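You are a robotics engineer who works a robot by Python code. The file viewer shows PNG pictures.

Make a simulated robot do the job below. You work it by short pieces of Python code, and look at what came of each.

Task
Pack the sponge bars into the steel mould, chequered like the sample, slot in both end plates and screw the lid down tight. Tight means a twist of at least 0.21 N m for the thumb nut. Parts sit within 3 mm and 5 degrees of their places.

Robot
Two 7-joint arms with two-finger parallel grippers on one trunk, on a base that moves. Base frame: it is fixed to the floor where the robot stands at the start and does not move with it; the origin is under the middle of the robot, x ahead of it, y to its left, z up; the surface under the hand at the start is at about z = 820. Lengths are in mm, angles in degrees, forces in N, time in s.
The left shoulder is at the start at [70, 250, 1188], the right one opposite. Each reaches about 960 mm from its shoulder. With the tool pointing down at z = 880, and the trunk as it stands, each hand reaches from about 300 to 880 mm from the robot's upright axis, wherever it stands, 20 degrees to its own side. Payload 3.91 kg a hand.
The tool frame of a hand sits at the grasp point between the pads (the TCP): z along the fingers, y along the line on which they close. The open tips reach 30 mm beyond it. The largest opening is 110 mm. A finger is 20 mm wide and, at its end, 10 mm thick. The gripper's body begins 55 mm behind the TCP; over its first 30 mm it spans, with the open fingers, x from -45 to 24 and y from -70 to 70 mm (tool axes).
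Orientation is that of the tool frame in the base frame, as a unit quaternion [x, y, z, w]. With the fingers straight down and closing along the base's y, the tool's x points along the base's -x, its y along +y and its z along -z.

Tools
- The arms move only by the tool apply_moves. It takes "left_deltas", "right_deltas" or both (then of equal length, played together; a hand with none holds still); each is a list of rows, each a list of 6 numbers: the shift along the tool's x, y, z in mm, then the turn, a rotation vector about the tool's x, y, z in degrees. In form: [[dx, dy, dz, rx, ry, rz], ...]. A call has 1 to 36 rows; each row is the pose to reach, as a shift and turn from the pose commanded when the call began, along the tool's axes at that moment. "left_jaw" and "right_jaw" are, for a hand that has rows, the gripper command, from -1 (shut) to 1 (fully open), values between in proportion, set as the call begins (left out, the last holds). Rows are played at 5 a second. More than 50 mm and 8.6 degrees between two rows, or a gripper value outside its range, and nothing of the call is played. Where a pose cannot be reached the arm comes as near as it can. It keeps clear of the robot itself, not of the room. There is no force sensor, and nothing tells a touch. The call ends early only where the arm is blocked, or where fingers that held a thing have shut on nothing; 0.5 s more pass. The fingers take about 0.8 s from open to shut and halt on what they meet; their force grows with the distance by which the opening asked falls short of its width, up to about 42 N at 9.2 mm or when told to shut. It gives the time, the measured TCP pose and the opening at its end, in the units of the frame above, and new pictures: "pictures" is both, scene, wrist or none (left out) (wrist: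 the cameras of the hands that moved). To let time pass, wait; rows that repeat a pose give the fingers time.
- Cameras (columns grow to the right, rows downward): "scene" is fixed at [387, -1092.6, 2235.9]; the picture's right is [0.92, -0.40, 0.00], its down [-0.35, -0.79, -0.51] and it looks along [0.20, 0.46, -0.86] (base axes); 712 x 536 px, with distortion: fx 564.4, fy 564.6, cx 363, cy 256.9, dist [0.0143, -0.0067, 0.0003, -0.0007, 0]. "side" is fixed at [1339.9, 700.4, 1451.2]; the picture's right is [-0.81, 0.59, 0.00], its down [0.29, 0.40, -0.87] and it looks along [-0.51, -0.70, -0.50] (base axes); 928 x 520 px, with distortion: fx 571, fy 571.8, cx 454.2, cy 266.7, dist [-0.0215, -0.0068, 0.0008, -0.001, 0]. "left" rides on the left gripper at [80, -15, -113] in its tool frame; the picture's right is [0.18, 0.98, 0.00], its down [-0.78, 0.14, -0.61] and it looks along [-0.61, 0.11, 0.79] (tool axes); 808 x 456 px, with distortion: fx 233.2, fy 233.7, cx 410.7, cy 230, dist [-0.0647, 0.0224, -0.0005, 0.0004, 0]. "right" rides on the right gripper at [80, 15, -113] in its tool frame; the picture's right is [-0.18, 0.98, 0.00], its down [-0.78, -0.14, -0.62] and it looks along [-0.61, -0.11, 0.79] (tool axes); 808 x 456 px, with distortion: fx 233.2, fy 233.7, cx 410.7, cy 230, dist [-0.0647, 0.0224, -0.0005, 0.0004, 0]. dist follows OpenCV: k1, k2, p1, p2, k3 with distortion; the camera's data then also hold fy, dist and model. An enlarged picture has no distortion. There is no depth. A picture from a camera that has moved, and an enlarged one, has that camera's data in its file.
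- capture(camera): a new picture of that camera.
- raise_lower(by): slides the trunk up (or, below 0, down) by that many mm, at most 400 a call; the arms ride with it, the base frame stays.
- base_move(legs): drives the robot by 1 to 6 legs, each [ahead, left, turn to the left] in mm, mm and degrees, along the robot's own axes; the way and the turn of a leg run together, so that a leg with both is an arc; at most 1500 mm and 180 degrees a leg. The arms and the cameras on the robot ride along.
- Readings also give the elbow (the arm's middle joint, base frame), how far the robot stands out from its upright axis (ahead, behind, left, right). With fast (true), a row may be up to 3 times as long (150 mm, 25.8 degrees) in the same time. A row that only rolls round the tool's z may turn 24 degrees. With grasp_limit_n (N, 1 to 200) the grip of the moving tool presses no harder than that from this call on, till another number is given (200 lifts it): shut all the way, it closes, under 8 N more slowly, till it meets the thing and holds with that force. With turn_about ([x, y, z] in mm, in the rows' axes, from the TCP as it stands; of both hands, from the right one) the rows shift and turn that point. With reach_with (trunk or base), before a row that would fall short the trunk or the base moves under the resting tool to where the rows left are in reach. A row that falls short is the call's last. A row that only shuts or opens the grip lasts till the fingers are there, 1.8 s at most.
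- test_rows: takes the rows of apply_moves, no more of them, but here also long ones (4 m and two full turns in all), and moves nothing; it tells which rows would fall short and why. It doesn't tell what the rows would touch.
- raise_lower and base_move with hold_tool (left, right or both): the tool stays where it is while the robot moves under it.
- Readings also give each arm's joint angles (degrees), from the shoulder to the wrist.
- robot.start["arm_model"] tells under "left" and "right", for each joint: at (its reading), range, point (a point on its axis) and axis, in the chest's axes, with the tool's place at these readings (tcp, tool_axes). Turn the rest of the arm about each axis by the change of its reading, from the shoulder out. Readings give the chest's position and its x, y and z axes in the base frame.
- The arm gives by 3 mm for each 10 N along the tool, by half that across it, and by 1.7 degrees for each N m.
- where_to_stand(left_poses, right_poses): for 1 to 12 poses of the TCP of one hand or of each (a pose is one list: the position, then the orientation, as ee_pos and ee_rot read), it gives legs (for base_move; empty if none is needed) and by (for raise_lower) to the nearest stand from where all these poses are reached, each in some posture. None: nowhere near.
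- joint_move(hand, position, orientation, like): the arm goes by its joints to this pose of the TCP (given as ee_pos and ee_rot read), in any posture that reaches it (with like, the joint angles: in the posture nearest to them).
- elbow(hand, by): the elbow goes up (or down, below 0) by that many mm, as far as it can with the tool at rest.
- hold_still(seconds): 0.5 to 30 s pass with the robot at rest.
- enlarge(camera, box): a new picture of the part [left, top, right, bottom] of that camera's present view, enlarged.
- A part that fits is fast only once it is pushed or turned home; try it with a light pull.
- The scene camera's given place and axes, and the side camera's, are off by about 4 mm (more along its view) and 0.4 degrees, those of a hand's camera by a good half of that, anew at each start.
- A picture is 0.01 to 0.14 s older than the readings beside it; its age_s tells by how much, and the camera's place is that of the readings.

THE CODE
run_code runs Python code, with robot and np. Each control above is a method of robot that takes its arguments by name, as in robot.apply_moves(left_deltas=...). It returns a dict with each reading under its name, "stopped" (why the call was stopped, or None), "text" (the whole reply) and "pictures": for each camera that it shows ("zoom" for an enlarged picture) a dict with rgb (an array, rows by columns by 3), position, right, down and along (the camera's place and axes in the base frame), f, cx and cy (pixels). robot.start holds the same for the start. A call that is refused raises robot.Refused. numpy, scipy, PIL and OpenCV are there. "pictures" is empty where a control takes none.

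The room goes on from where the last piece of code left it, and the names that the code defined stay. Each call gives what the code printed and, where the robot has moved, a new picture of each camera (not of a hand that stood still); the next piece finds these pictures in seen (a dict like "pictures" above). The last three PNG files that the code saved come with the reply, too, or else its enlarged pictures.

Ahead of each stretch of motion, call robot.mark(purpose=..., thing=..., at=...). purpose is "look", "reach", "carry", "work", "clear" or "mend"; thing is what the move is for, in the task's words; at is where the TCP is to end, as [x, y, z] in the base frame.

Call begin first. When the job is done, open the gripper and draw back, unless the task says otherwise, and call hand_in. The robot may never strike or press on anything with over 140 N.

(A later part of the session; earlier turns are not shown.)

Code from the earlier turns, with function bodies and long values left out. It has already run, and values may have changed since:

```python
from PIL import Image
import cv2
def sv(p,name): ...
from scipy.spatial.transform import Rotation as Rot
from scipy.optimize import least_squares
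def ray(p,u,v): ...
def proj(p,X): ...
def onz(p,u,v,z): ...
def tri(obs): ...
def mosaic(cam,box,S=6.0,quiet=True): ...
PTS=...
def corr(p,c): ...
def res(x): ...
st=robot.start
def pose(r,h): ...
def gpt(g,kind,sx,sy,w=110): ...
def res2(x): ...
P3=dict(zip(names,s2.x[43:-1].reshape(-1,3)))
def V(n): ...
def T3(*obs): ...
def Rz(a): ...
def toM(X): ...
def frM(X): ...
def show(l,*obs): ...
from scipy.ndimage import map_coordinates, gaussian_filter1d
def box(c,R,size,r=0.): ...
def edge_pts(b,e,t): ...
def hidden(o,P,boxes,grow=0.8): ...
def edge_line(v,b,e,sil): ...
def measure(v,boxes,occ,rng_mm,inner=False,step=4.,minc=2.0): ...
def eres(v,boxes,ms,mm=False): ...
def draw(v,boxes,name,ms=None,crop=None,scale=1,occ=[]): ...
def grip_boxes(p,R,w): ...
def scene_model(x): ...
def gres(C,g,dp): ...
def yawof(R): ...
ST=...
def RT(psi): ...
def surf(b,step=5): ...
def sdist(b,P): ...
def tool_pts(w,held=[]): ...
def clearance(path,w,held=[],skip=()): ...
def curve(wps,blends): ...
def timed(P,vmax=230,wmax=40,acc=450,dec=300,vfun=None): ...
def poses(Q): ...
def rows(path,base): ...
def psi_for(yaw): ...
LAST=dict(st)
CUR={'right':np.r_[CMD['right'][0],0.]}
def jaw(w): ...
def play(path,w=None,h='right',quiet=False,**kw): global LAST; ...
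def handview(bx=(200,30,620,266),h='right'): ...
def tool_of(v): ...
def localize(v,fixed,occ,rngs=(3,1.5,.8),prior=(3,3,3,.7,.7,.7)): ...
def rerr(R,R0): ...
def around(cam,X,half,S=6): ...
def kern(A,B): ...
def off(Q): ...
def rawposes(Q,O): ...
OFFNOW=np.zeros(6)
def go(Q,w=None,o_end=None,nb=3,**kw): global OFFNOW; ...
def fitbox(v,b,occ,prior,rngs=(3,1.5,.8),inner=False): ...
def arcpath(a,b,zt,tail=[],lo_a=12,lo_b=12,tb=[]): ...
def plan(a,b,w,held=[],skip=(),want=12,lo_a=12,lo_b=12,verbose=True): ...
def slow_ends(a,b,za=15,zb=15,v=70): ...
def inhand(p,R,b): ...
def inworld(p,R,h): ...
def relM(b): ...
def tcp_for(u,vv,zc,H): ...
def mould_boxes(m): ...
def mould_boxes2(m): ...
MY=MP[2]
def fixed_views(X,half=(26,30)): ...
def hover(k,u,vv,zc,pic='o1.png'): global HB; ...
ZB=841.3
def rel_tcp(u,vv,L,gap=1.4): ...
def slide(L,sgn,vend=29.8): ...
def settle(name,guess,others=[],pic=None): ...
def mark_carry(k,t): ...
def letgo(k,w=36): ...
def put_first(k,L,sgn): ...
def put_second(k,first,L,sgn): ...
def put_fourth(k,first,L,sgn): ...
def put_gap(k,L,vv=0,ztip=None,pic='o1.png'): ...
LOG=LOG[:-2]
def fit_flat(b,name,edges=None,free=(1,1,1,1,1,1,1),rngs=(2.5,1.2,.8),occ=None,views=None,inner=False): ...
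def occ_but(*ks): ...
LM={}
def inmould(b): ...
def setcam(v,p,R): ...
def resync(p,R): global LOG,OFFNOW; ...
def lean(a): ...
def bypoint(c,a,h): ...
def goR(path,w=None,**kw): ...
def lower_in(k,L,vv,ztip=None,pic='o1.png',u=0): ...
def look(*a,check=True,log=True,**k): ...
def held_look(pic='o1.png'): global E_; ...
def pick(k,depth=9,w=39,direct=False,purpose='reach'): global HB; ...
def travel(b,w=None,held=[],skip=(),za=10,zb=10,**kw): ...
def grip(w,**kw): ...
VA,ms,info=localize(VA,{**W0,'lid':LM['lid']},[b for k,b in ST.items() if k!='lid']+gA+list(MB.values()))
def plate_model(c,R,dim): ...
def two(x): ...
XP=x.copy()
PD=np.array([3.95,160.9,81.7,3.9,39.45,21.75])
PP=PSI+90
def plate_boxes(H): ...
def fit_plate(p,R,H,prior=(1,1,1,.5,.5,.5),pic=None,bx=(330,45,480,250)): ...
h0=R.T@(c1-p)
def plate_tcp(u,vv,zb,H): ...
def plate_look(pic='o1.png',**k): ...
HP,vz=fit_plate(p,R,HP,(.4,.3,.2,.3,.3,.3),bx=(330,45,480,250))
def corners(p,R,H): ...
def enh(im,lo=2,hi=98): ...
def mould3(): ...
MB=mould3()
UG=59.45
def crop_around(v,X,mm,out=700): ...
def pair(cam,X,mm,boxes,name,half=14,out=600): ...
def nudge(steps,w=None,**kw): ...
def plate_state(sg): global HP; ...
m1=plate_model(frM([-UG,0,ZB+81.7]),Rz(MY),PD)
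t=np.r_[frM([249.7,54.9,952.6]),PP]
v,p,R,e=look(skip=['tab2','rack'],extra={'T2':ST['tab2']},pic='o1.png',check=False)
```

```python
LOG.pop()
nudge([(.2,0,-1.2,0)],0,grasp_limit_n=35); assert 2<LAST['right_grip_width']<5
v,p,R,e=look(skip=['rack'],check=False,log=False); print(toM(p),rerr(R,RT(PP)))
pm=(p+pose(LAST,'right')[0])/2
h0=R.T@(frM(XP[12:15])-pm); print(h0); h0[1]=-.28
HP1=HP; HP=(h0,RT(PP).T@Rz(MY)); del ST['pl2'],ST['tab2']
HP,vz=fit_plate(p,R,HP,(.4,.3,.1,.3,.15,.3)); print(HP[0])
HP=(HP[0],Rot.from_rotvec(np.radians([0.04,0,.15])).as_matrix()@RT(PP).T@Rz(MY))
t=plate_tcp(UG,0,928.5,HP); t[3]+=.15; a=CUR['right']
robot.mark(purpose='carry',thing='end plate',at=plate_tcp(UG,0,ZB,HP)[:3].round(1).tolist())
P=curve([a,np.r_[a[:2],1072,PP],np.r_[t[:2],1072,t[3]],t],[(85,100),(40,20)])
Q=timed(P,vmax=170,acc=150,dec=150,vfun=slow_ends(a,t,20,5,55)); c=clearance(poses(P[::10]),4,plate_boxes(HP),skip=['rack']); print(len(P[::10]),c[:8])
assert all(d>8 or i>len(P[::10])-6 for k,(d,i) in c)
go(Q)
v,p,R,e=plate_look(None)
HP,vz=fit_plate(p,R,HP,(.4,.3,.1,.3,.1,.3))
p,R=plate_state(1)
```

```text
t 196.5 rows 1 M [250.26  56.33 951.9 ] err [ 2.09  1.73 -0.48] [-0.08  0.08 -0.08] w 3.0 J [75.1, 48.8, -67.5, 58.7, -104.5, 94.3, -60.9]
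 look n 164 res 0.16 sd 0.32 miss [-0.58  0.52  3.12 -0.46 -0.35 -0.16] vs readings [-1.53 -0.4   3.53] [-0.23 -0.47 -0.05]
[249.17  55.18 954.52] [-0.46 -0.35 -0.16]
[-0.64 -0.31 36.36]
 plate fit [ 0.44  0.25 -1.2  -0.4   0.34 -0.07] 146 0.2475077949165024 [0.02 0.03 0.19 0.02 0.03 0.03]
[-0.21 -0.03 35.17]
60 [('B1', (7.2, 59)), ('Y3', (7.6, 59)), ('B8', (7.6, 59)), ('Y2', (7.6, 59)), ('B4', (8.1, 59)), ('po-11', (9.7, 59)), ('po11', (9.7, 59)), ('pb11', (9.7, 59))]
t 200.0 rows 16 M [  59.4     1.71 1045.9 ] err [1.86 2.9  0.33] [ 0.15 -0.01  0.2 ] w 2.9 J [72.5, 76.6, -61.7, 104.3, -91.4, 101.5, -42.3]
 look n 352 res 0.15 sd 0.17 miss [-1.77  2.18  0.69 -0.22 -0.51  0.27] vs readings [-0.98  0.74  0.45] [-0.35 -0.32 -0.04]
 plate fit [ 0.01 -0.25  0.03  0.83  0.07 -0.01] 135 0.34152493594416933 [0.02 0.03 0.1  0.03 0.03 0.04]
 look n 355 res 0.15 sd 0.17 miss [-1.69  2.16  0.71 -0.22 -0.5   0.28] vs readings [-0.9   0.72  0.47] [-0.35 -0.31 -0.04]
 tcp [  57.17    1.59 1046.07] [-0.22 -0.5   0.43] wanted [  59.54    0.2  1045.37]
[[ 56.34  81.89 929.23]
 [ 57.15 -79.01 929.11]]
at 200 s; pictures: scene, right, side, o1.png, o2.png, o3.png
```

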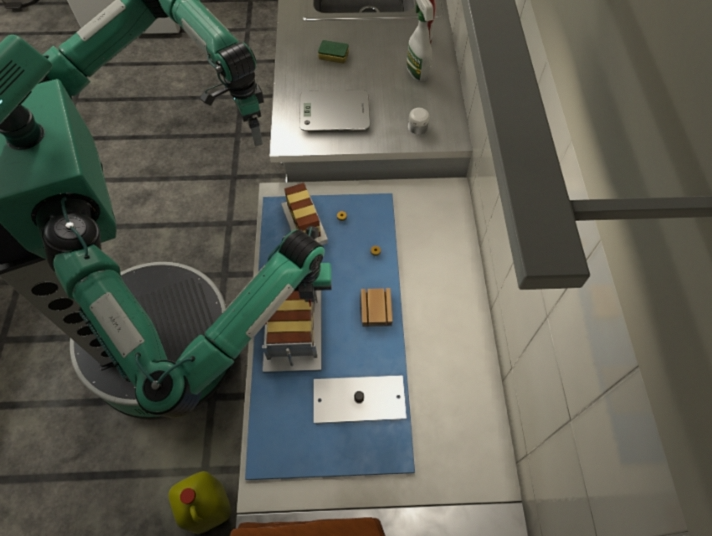

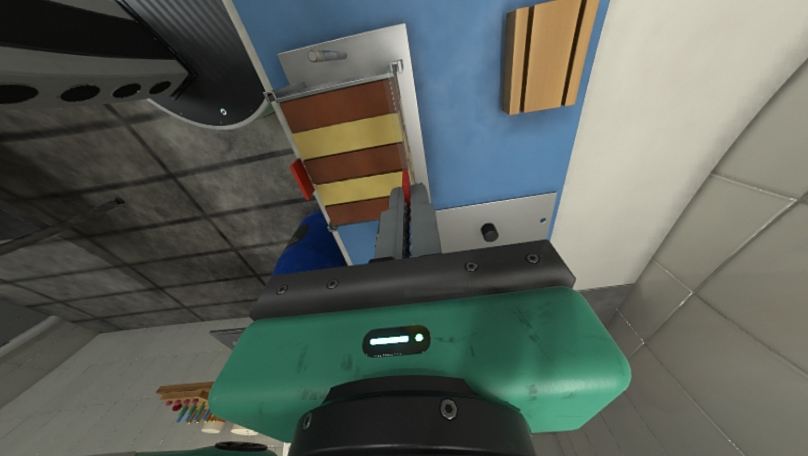

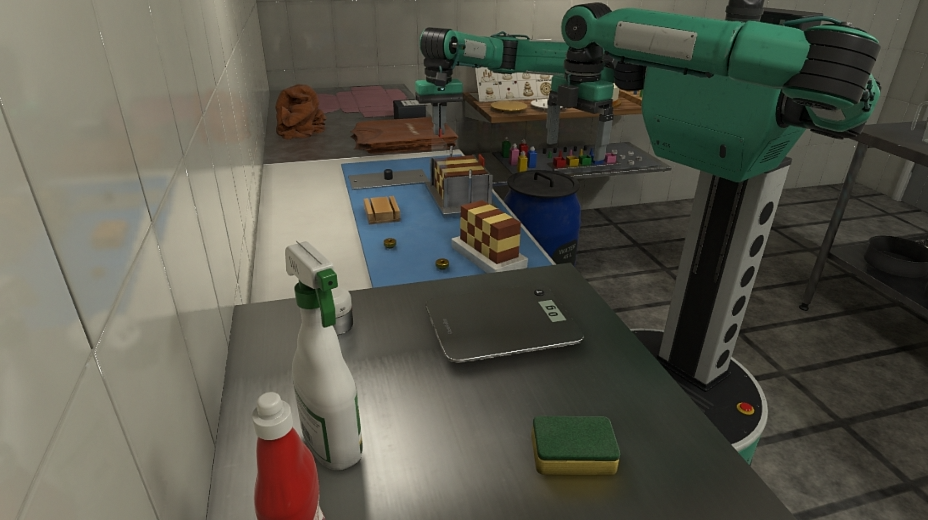

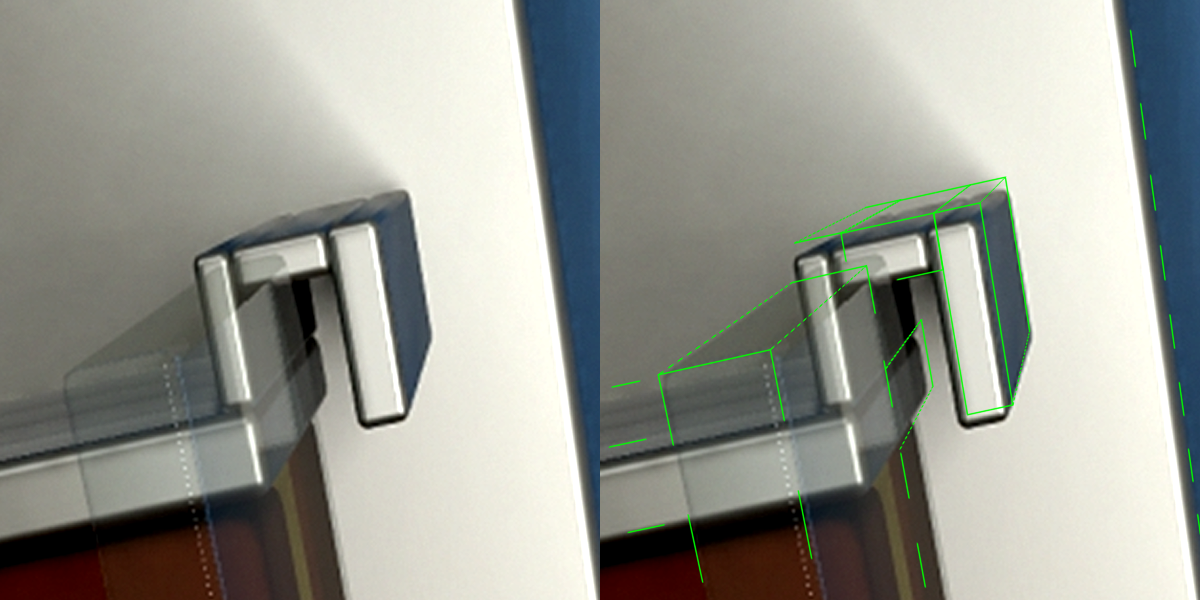

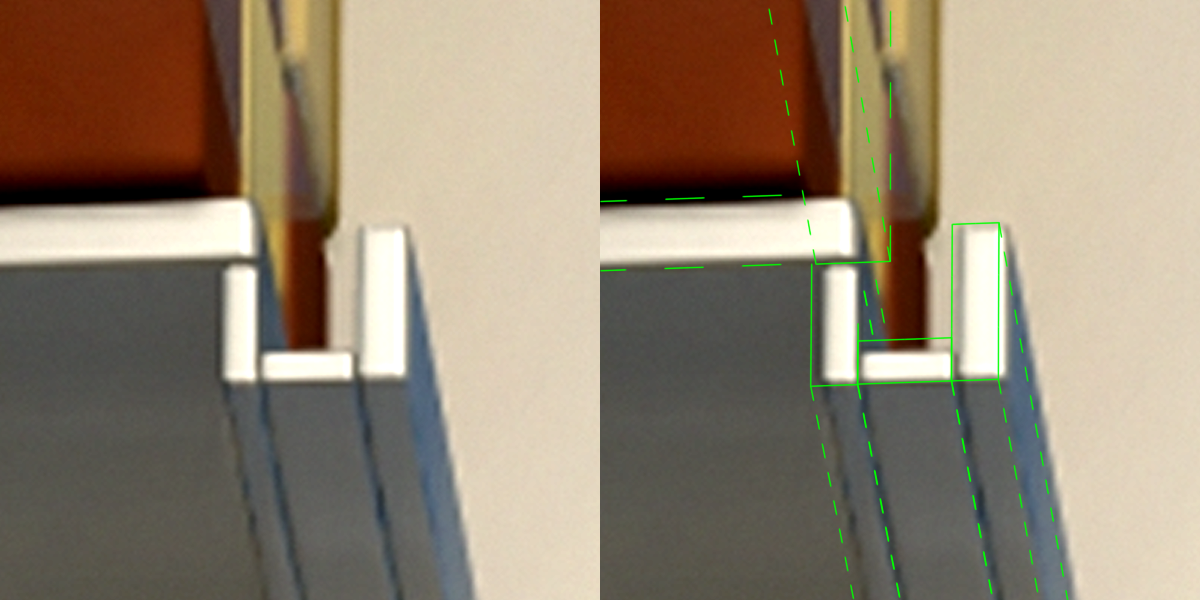

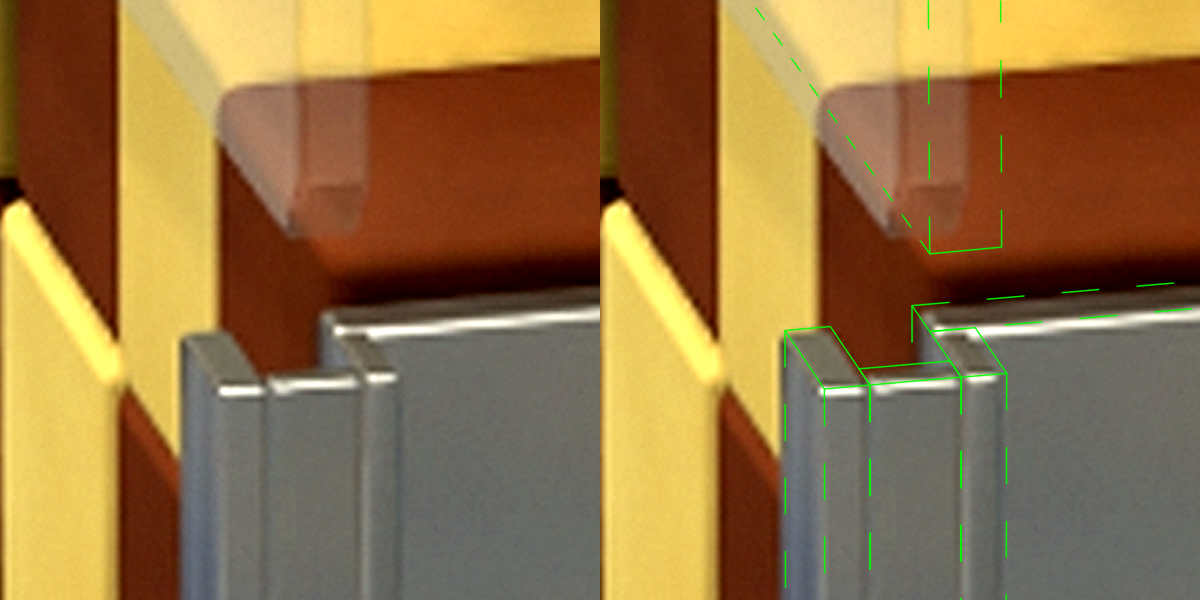

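```python
HP=(np.array([HP[0][0],-.28,HP[0][2]]),Rot.from_rotvec(np.radians([0.04,0.07,.15])).as_matrix()@RT(PP).T@Rz(MY))
print(corners(p,R,HP))
PB=plate_model(p+R@HP[0],R@HP[1],PD)
qs=pair('scene',frM([UG,-80,965]),30,{**MB,**PB},'o2.png',half=20,out=750); qd=pair('side',frM([UG,20,965]),75,{**MB,**PB},'o3.png',half=30,out=900)
qd2=pair('side',frM([UG,-80,930]),16,{**MB,**PB},'o1.png')
```

```text
[[ 57.55  81.9  929.24]
 [ 58.33 -79.   929.11]]
at 200 s; pictures: o2.png, o3.png, o1.png
```

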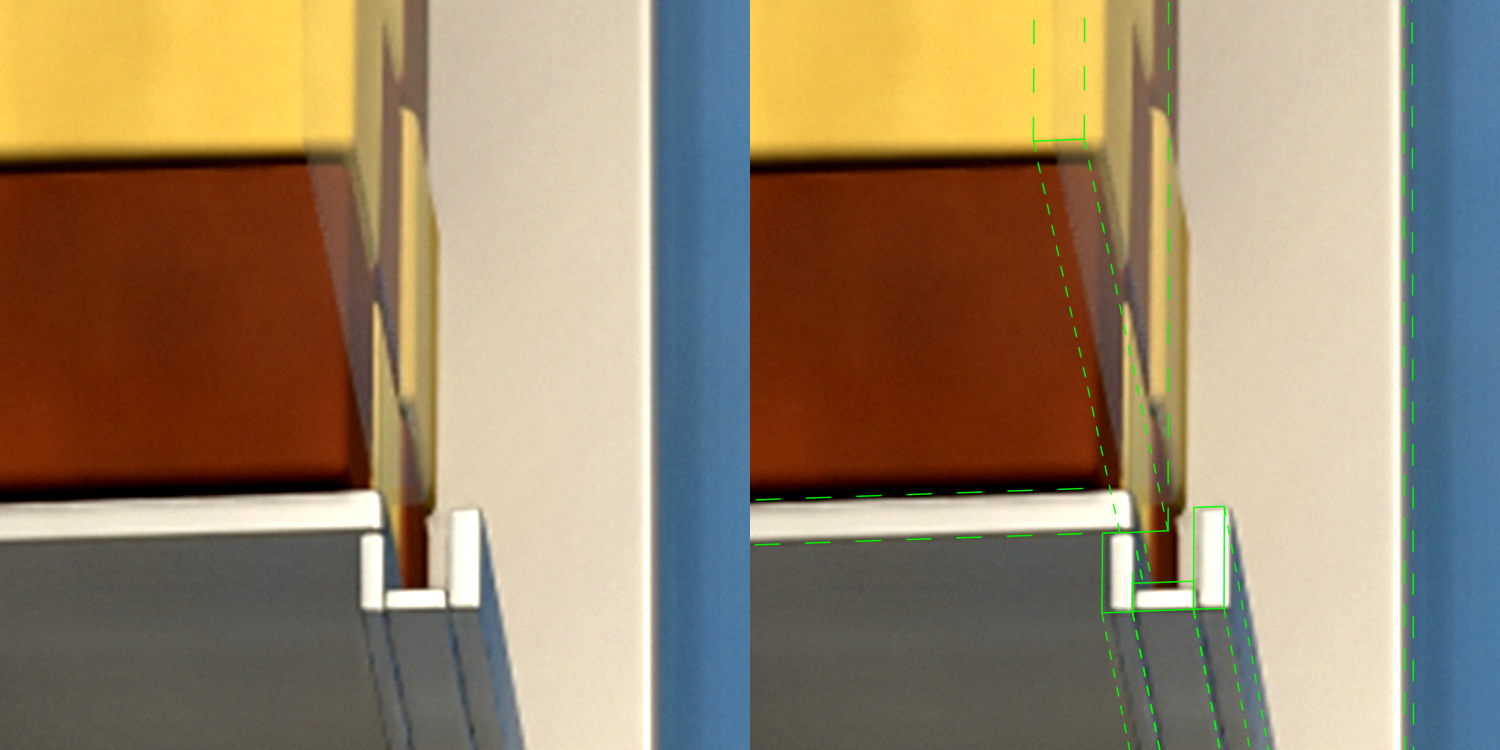

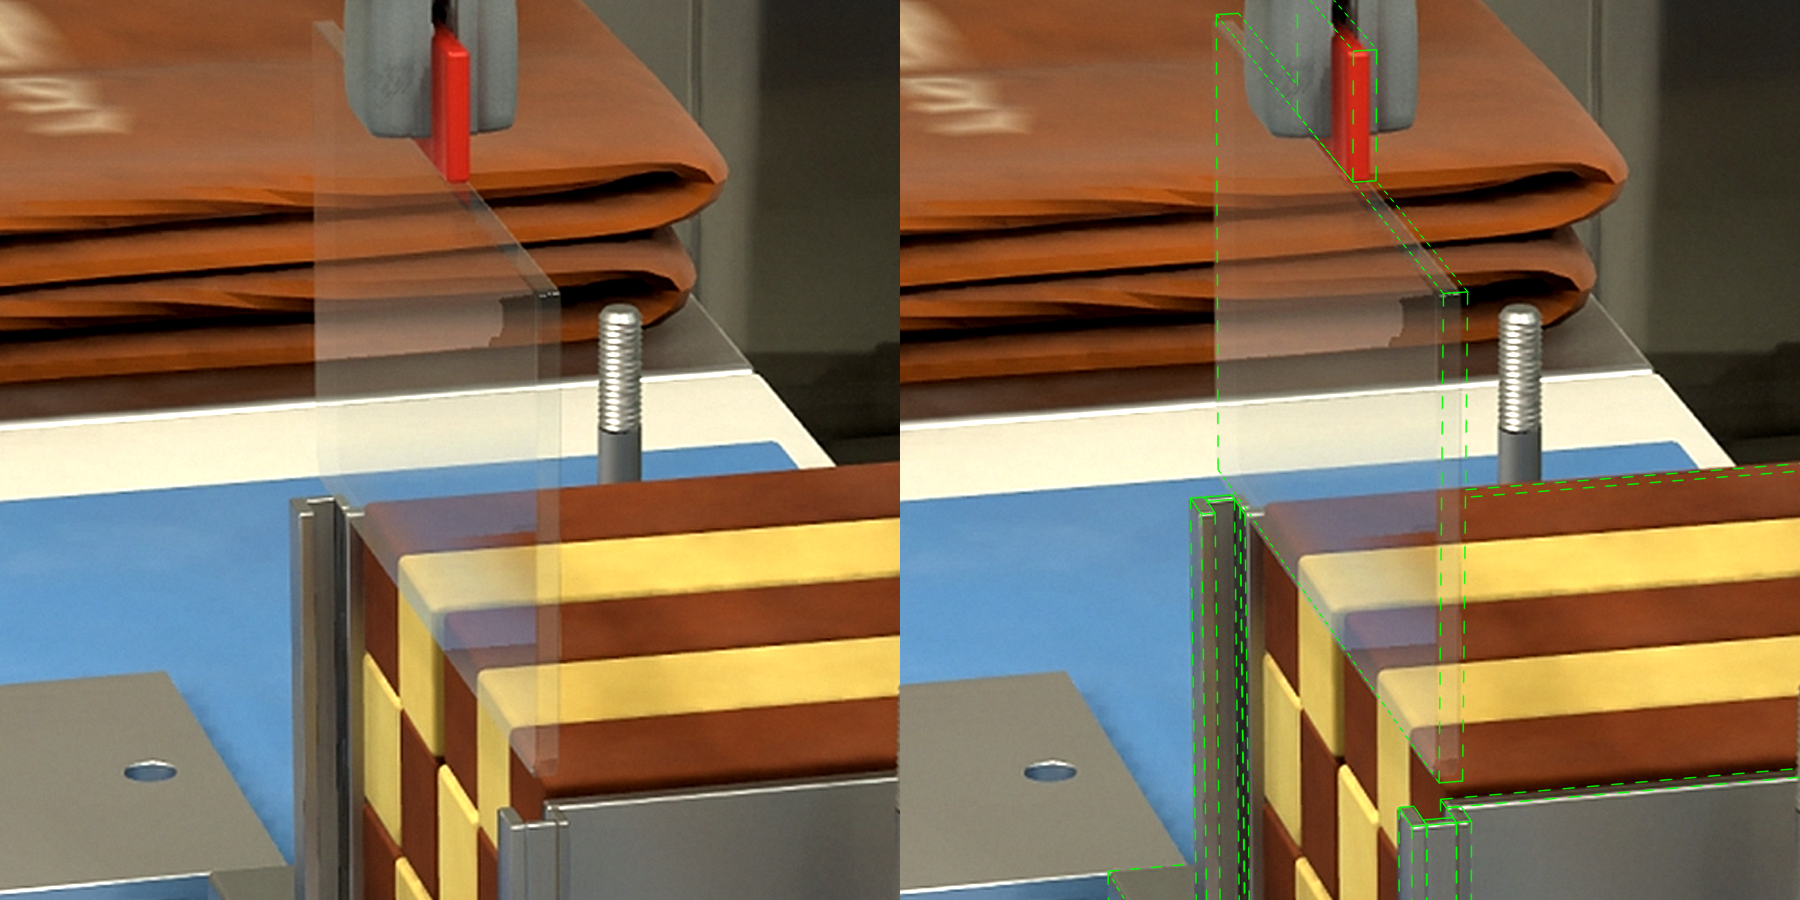

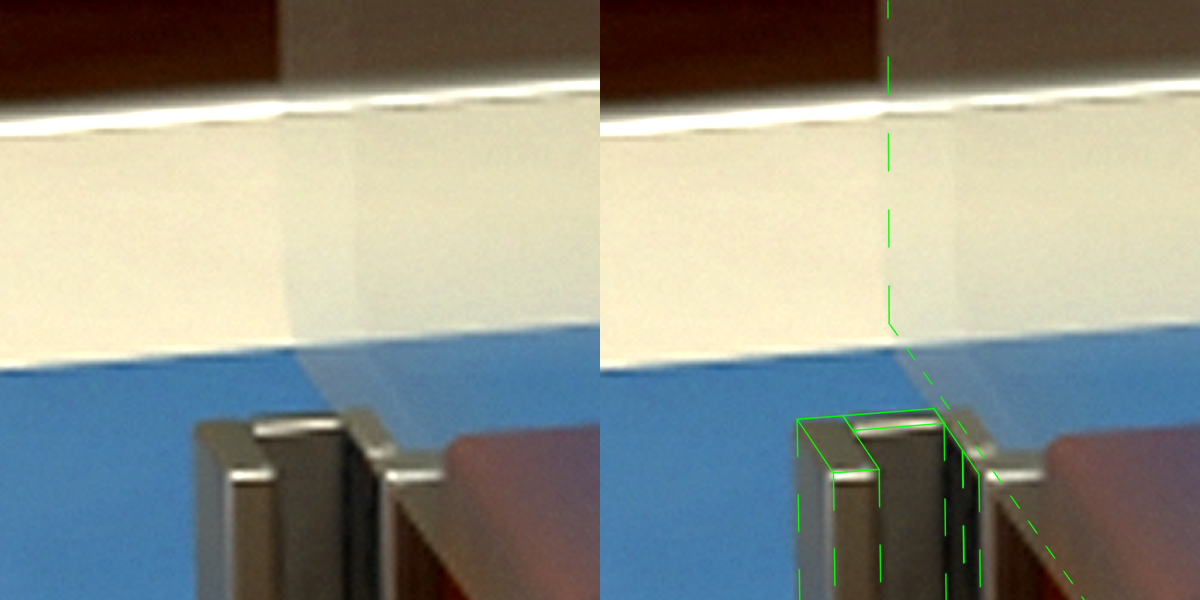

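```python
nudge([(1.0,-1.6,z,-.28) for z in(-.8,-2,-3.6,-5.3,-6.9,-8.3)])
p,R=plate_state(1)
PB=plate_model(p+R@HP[0],R@HP[1],PD); qd2=pair('side',frM([UG,-80,926]),16,{**MB,**PB},'o2.png')
```

```text
t 201.5 rows 6 M [  59.87   -0.58 1037.5 ] err [1.12 2.45 0.23] [ 0.21 -0.1  -0.09] w 2.9 J [71.6, 76.8, -62.0, 104.0, -91.8, 100.3, -42.4]
 look n 250 res 0.09 sd 0.19 miss [-0.77  1.42  0.77 -0.34 -0.3   0.14] vs readings [0.21 0.88 1.16] [-0.54 -0.02  0.12]
 tcp [  59.3    -0.36 1037.83] [-0.34 -0.3   0.01] wanted [  60.54   -1.4  1037.07]
[[ 59.99  79.57 920.74]
 [ 59.6  -81.33 921.13]]
at 202 s; pictures: scene, right, side, o1.png, o3.png, o2.png
```

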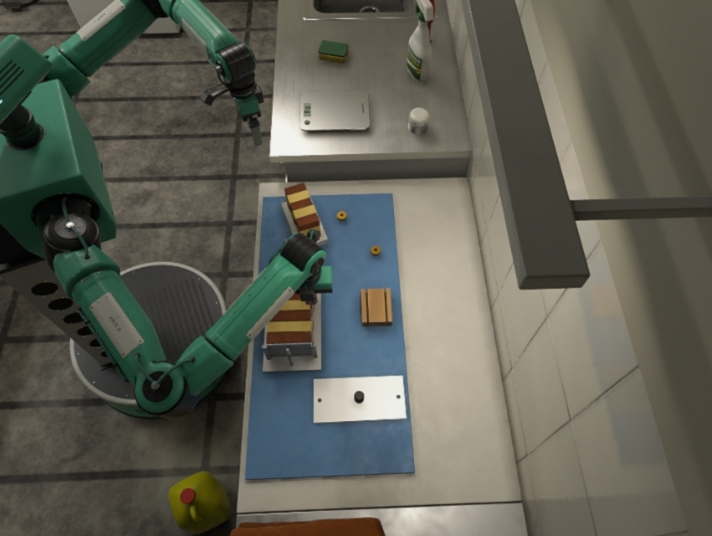

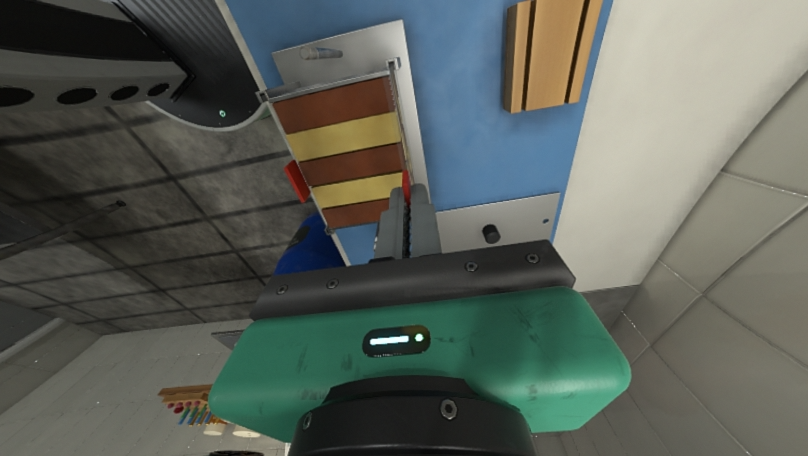

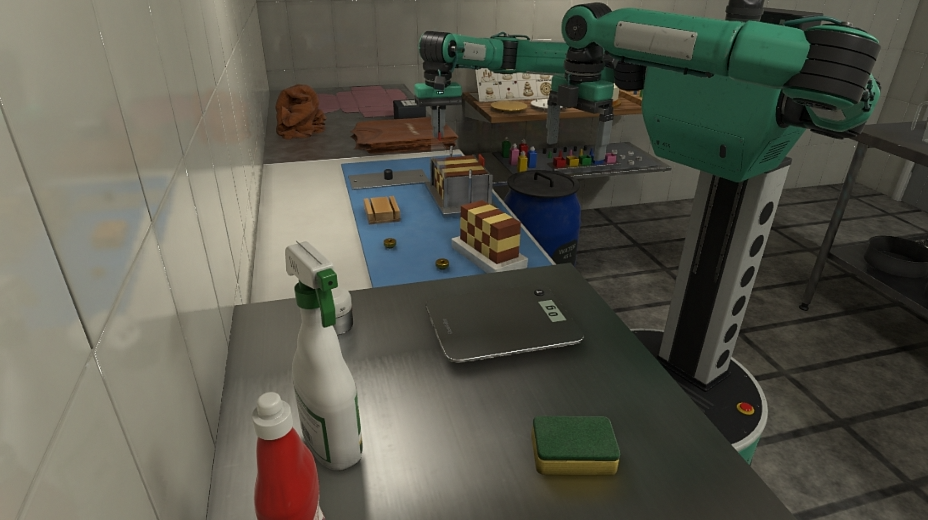

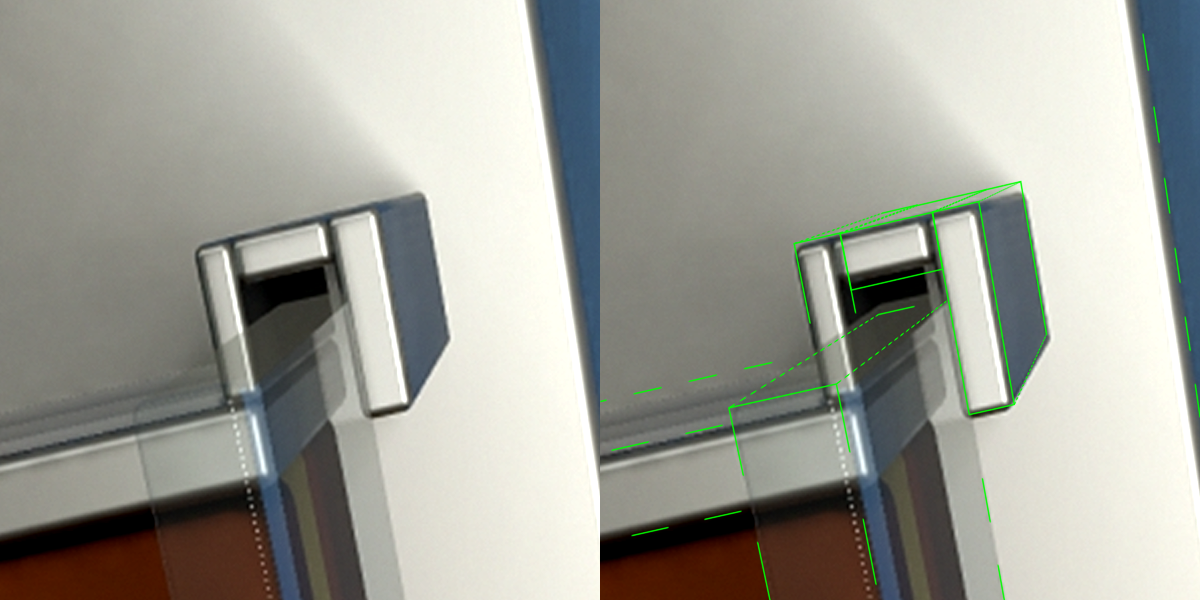

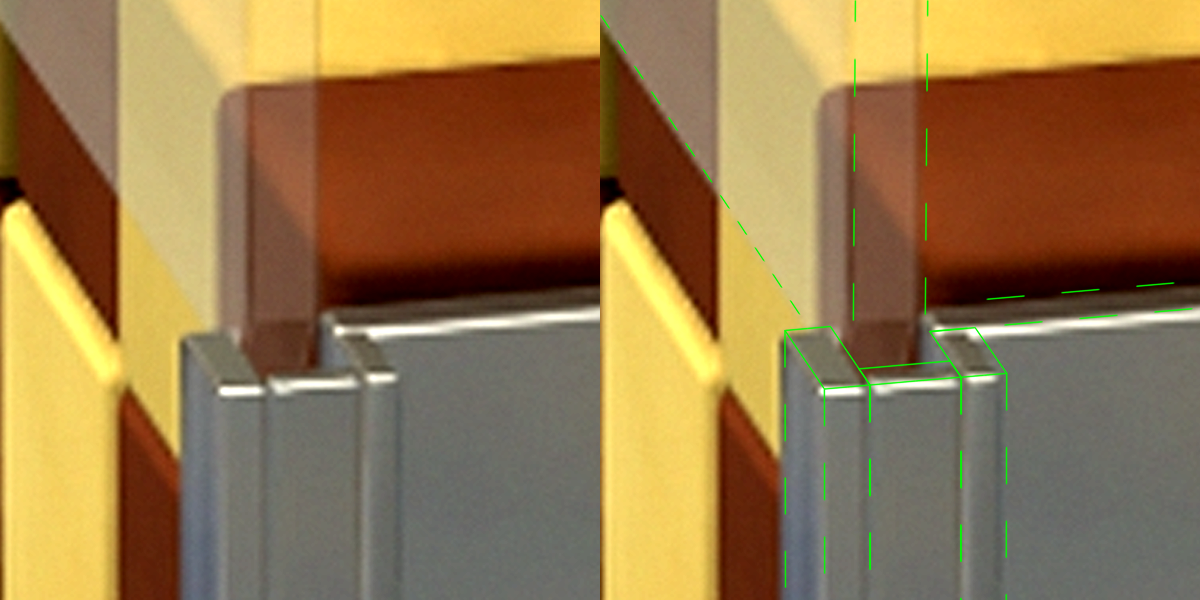

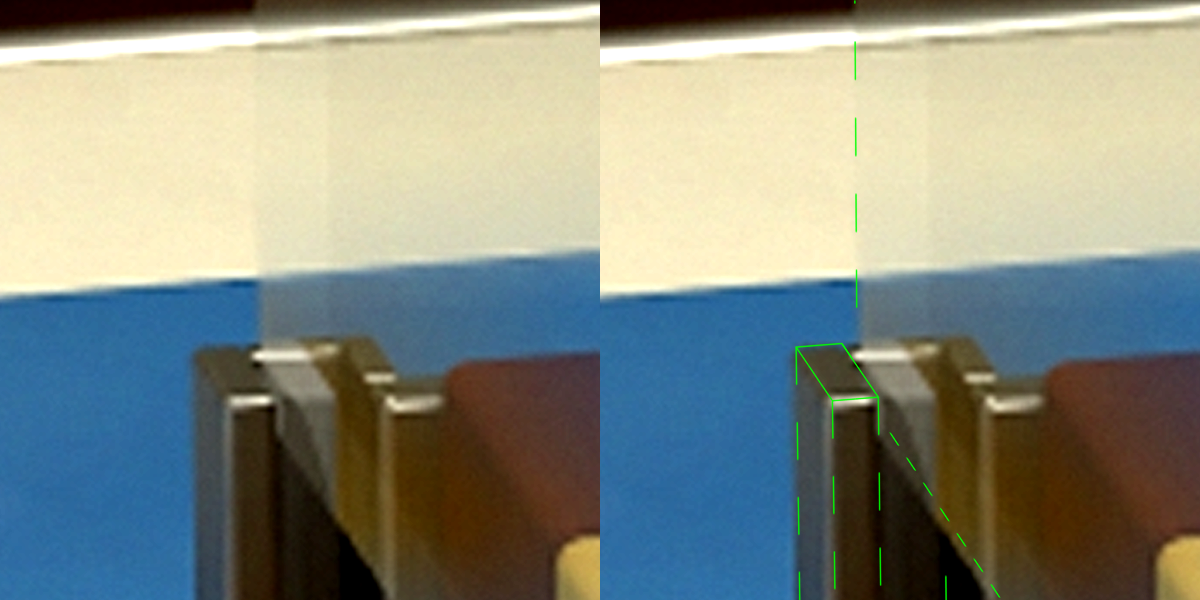

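```python
nudge([(-.3,.5,-z,.15) for z in(1.5,4.5,11,21,33,46,58,68,74,77.5,79.4,80.2)])
p,R=plate_state(1)
sv(around('side',frM([30,0,895]),30),'o2.png')
```

```text
t 204.3 rows 12 M [ 58.94  -0.94 958.9 ] err [0.21 1.88 1.83] [-0.17  0.05 -0.15] w 2.9 J [66.2, 77.4, -67.9, 104.2, -95.6, 89.9, -42.7]
 look n 208 res 0.23 sd 0.12 miss [-0.57  1.72  0.67 -1.02  0.5  -0.23] vs readings [ 1.13  1.36 -0.71] [-0.83  0.63 -0.19]
 tcp [ 59.08   0.5  957.54] [-1.02  0.5  -0.21] wanted [ 60.24  -0.9  956.87]
[[ 59.04  78.53 839.17]
 [ 58.04 -82.34 842.15]]
at 204 s; pictures: scene, right, side, o1.png, o3.png, o2.png
```

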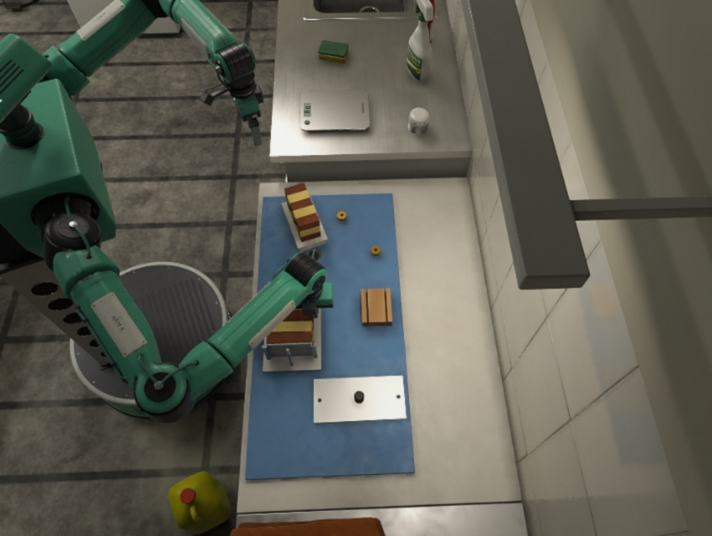

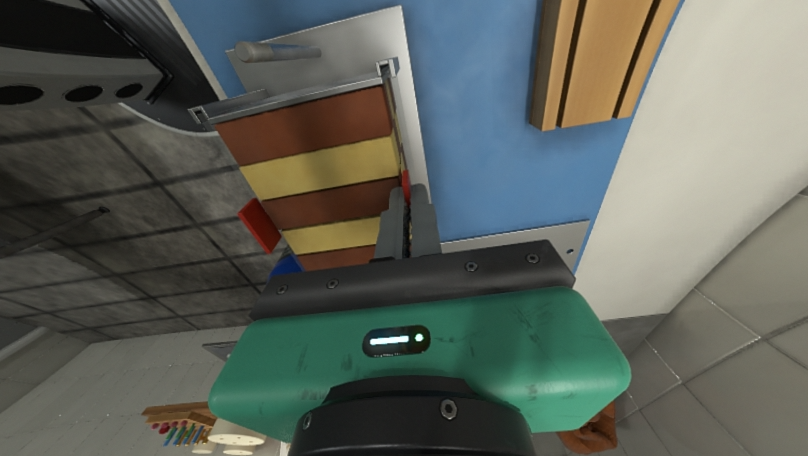

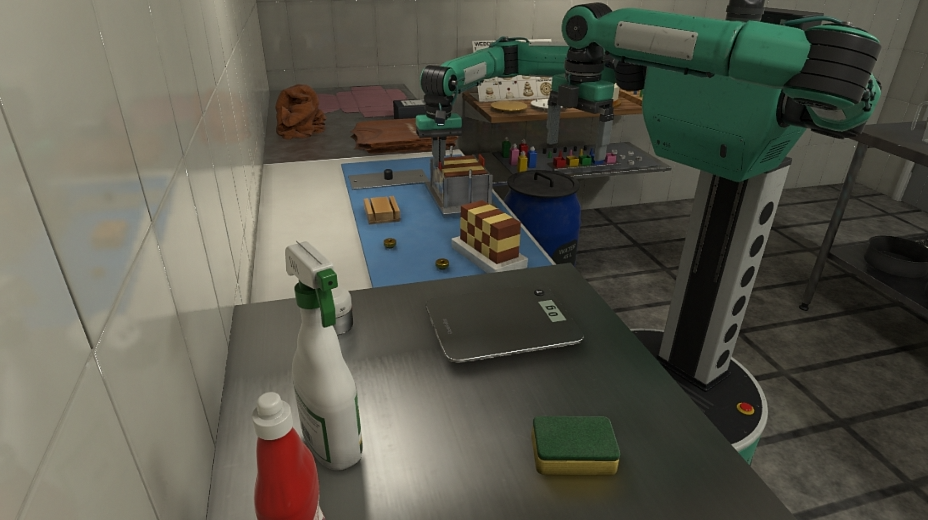

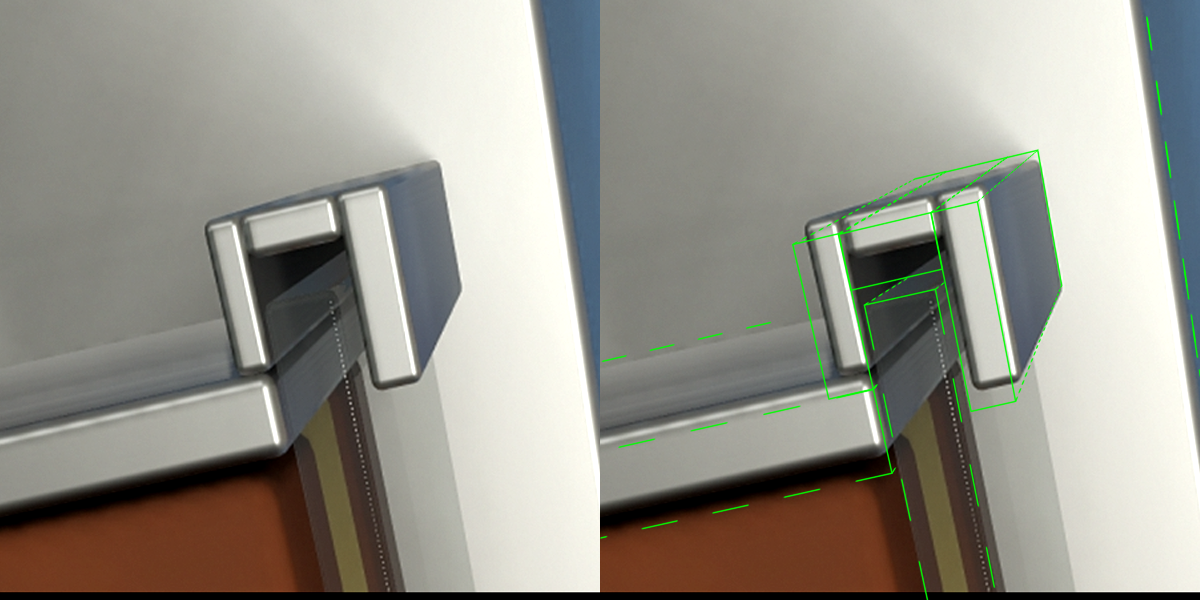

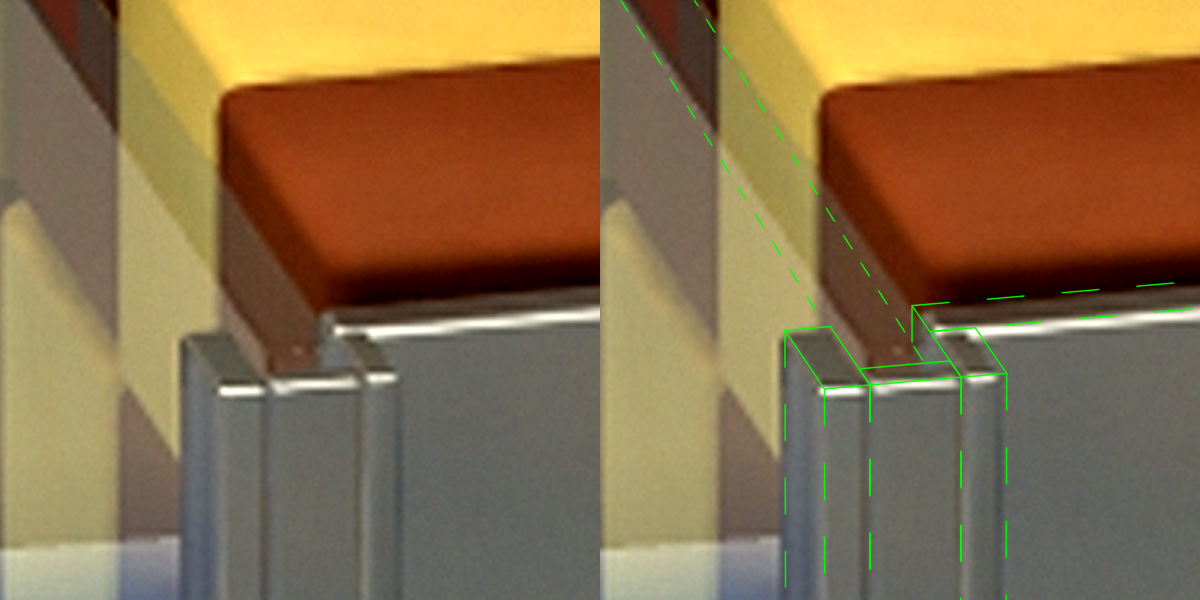

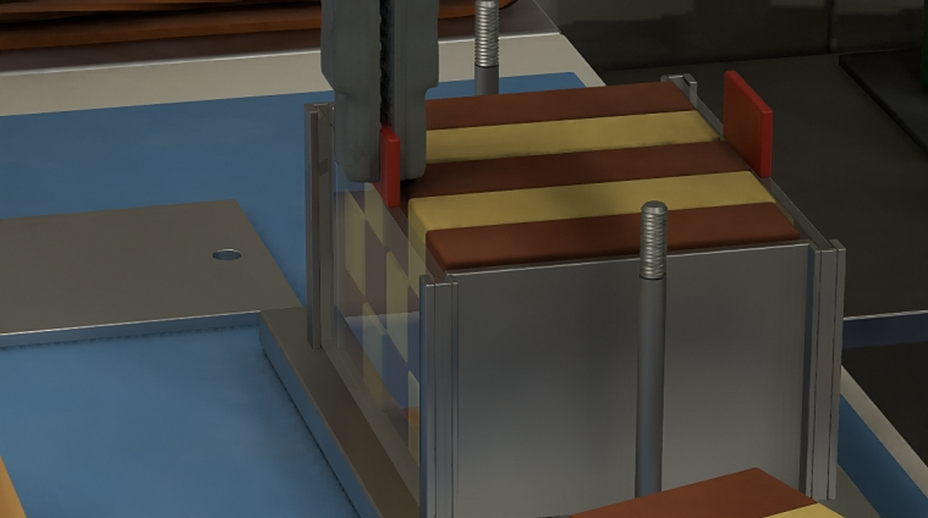

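```python
def circ_pts(v,c,r,rng_mm,R=np.eye(3),n=48,minc=2,occ=[]):
    a=np.linspace(0,2*np.pi,n,endpoint=False); d=np.c_[np.cos(a),np.sin(a),0*a]@R.T; out=[]
    H=hidden(v['position'],c+r*d,occ)
    for di,hh in zip(d,H):
        if hh: continue
        ss=np.linspace(-rng_mm,rng_mm,41); uv=proj(v,c+(r+ss)[:,None]*di).astype(np.float32)
        if uv.min()<3 or uv[:,0].max()>v['rgb'].shape[1]-4 or uv[:,1].max()>v['rgb'].shape[0]-4: continue
        pr=cv2.remap(v['rgb'],uv[:,0][None],uv[:,1][None],cv2.INTER_LINEAR)[0].astype(float)
        g=np.linalg.norm(gaussian_filter1d(pr,2.5,axis=0,order=1,mode='nearest'),axis=1); i=int(np.argmax(g))
        if 2<i<38 and g[i]>minc*.3: out.append(uv[i])
    return np.array(out)
def circ_fit(v,c,r,rngs=(1.5,.8),fixr=False,occ=[]):
    c=np.array(c,float)
    for rng in rngs:
        P=np.array([onz(v,*q,c[2]) for q in circ_pts(v,c,r,rng,occ=occ)])
        s=least_squares(lambda x:np.r_[(np.linalg.norm(P[:,:2]-x[:2],axis=1)-x[2])/.1,(x[2]-r)/(.01 if fixr else 2)],np.r_[c[:2],r],loss='cauchy'); c[:2]=s.x[:2]; r=s.x[2]
    return c,r,len(P)
for n in('studA','studB','h1','h2','n1','n2'):
    P3[n],er=tri([(V(c),*uv) for c,uv in PTS[n].items()]); print(n,toM(P3[n]),er)
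for n in('h1','h2'):
    c,r,k=circ_fit(V('scene'),np.r_[P3[n][:2],832.3],5.2); print(n,toM(c),r,k)
kc,er=tri([(V('scene'),743.5,1356),(V('side'),323,218),(VA,1276,382)]); print('knob',toM(kc),er,np.linalg.norm(onz(V('scene'),712.5,1368,845)-onz(V('scene'),775,1366,845)))
robot.mark(purpose='clear',thing='end plate',at=CUR['right'][:3].round(1).tolist()); grip(24)
m1=plate_model(frM([UG,0,ZB+81.7]),Rz(MY),PD); ST['pl2'],ST['tab2']=m1['pl'],m1['tab']
LID0=LM['lid']; t=np.r_[LID0['c'][:2],866.5,PP+.4]
robot.mark(purpose='reach',thing='lid',at=t[:3].round(1).tolist())
travel(t,42,lo_a=22,lo_b=28)
v,p,R,e=look(skip=['rack'],pic='o1.png',check=False,log=False); print(toM(p),toM(t[:3]),rerr(R,RT(t[3])))
```

```text
studA [  0.16  98.95 947.09] [0.2  0.56 0.24 0.52]
studB [  0.01 -98.89 947.11] [0.2  0.43 0.27]
h1 [  69.92 -190.73  832.21] [0.2  0.06 0.16]
h2 [ 267.69 -189.44  832.01] [0.11 0.11]
n1 [136.64 361.07 842.87] [0.26 0.26]
n2 [231.58 236.31 843.05] [0.14 0.18 0.06]
h1 [  70.02 -190.86  832.3 ] 5.1837656762017525 48
h2 [ 267.64 -189.42  832.3 ] 5.27619832382641 48
knob [ 169.   -189.76  856.3 ] [0.55 0.81 1.09] 25.93018192288523
t 205.1 rows 1 M [ 58.61  -1.18 957.4 ] err [-0.19  1.78  0.33] [-0.23  0.15 -0.15] w 23.9 J [66.2, 77.3, -68.0, 104.2, -95.6, 89.9, -42.6]
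 arc 1004 0 [('B4', (1.6, 0)), ('lid', (4.5, 43)), ('Y2', (5.4, 0)), ('Y3', (6.6, 0))]
t 207.7 rows 11 M [ 170.16 -189.51  866.3 ] err [ 2.39  1.44 -0.78] [-0.1  -0.    0.07] w 41.8 J [61.5, 73.4, -70.5, 64.9, -94.1, 79.1, -78.5]
 look n 151 res 0.08 sd 0.16 miss [ 0.53 -0.64 -0.09 -0.24  0.38  0.06] vs readings [ 0.22 -0.93  0.72] [-0.05  0.51 -0.01]
[ 169.57 -190.41  866.41] [ 168.84 -190.01  866.5 ] [-0.24  0.38  0.06]
at 208 s; pictures: scene, right, side, o1.png
```

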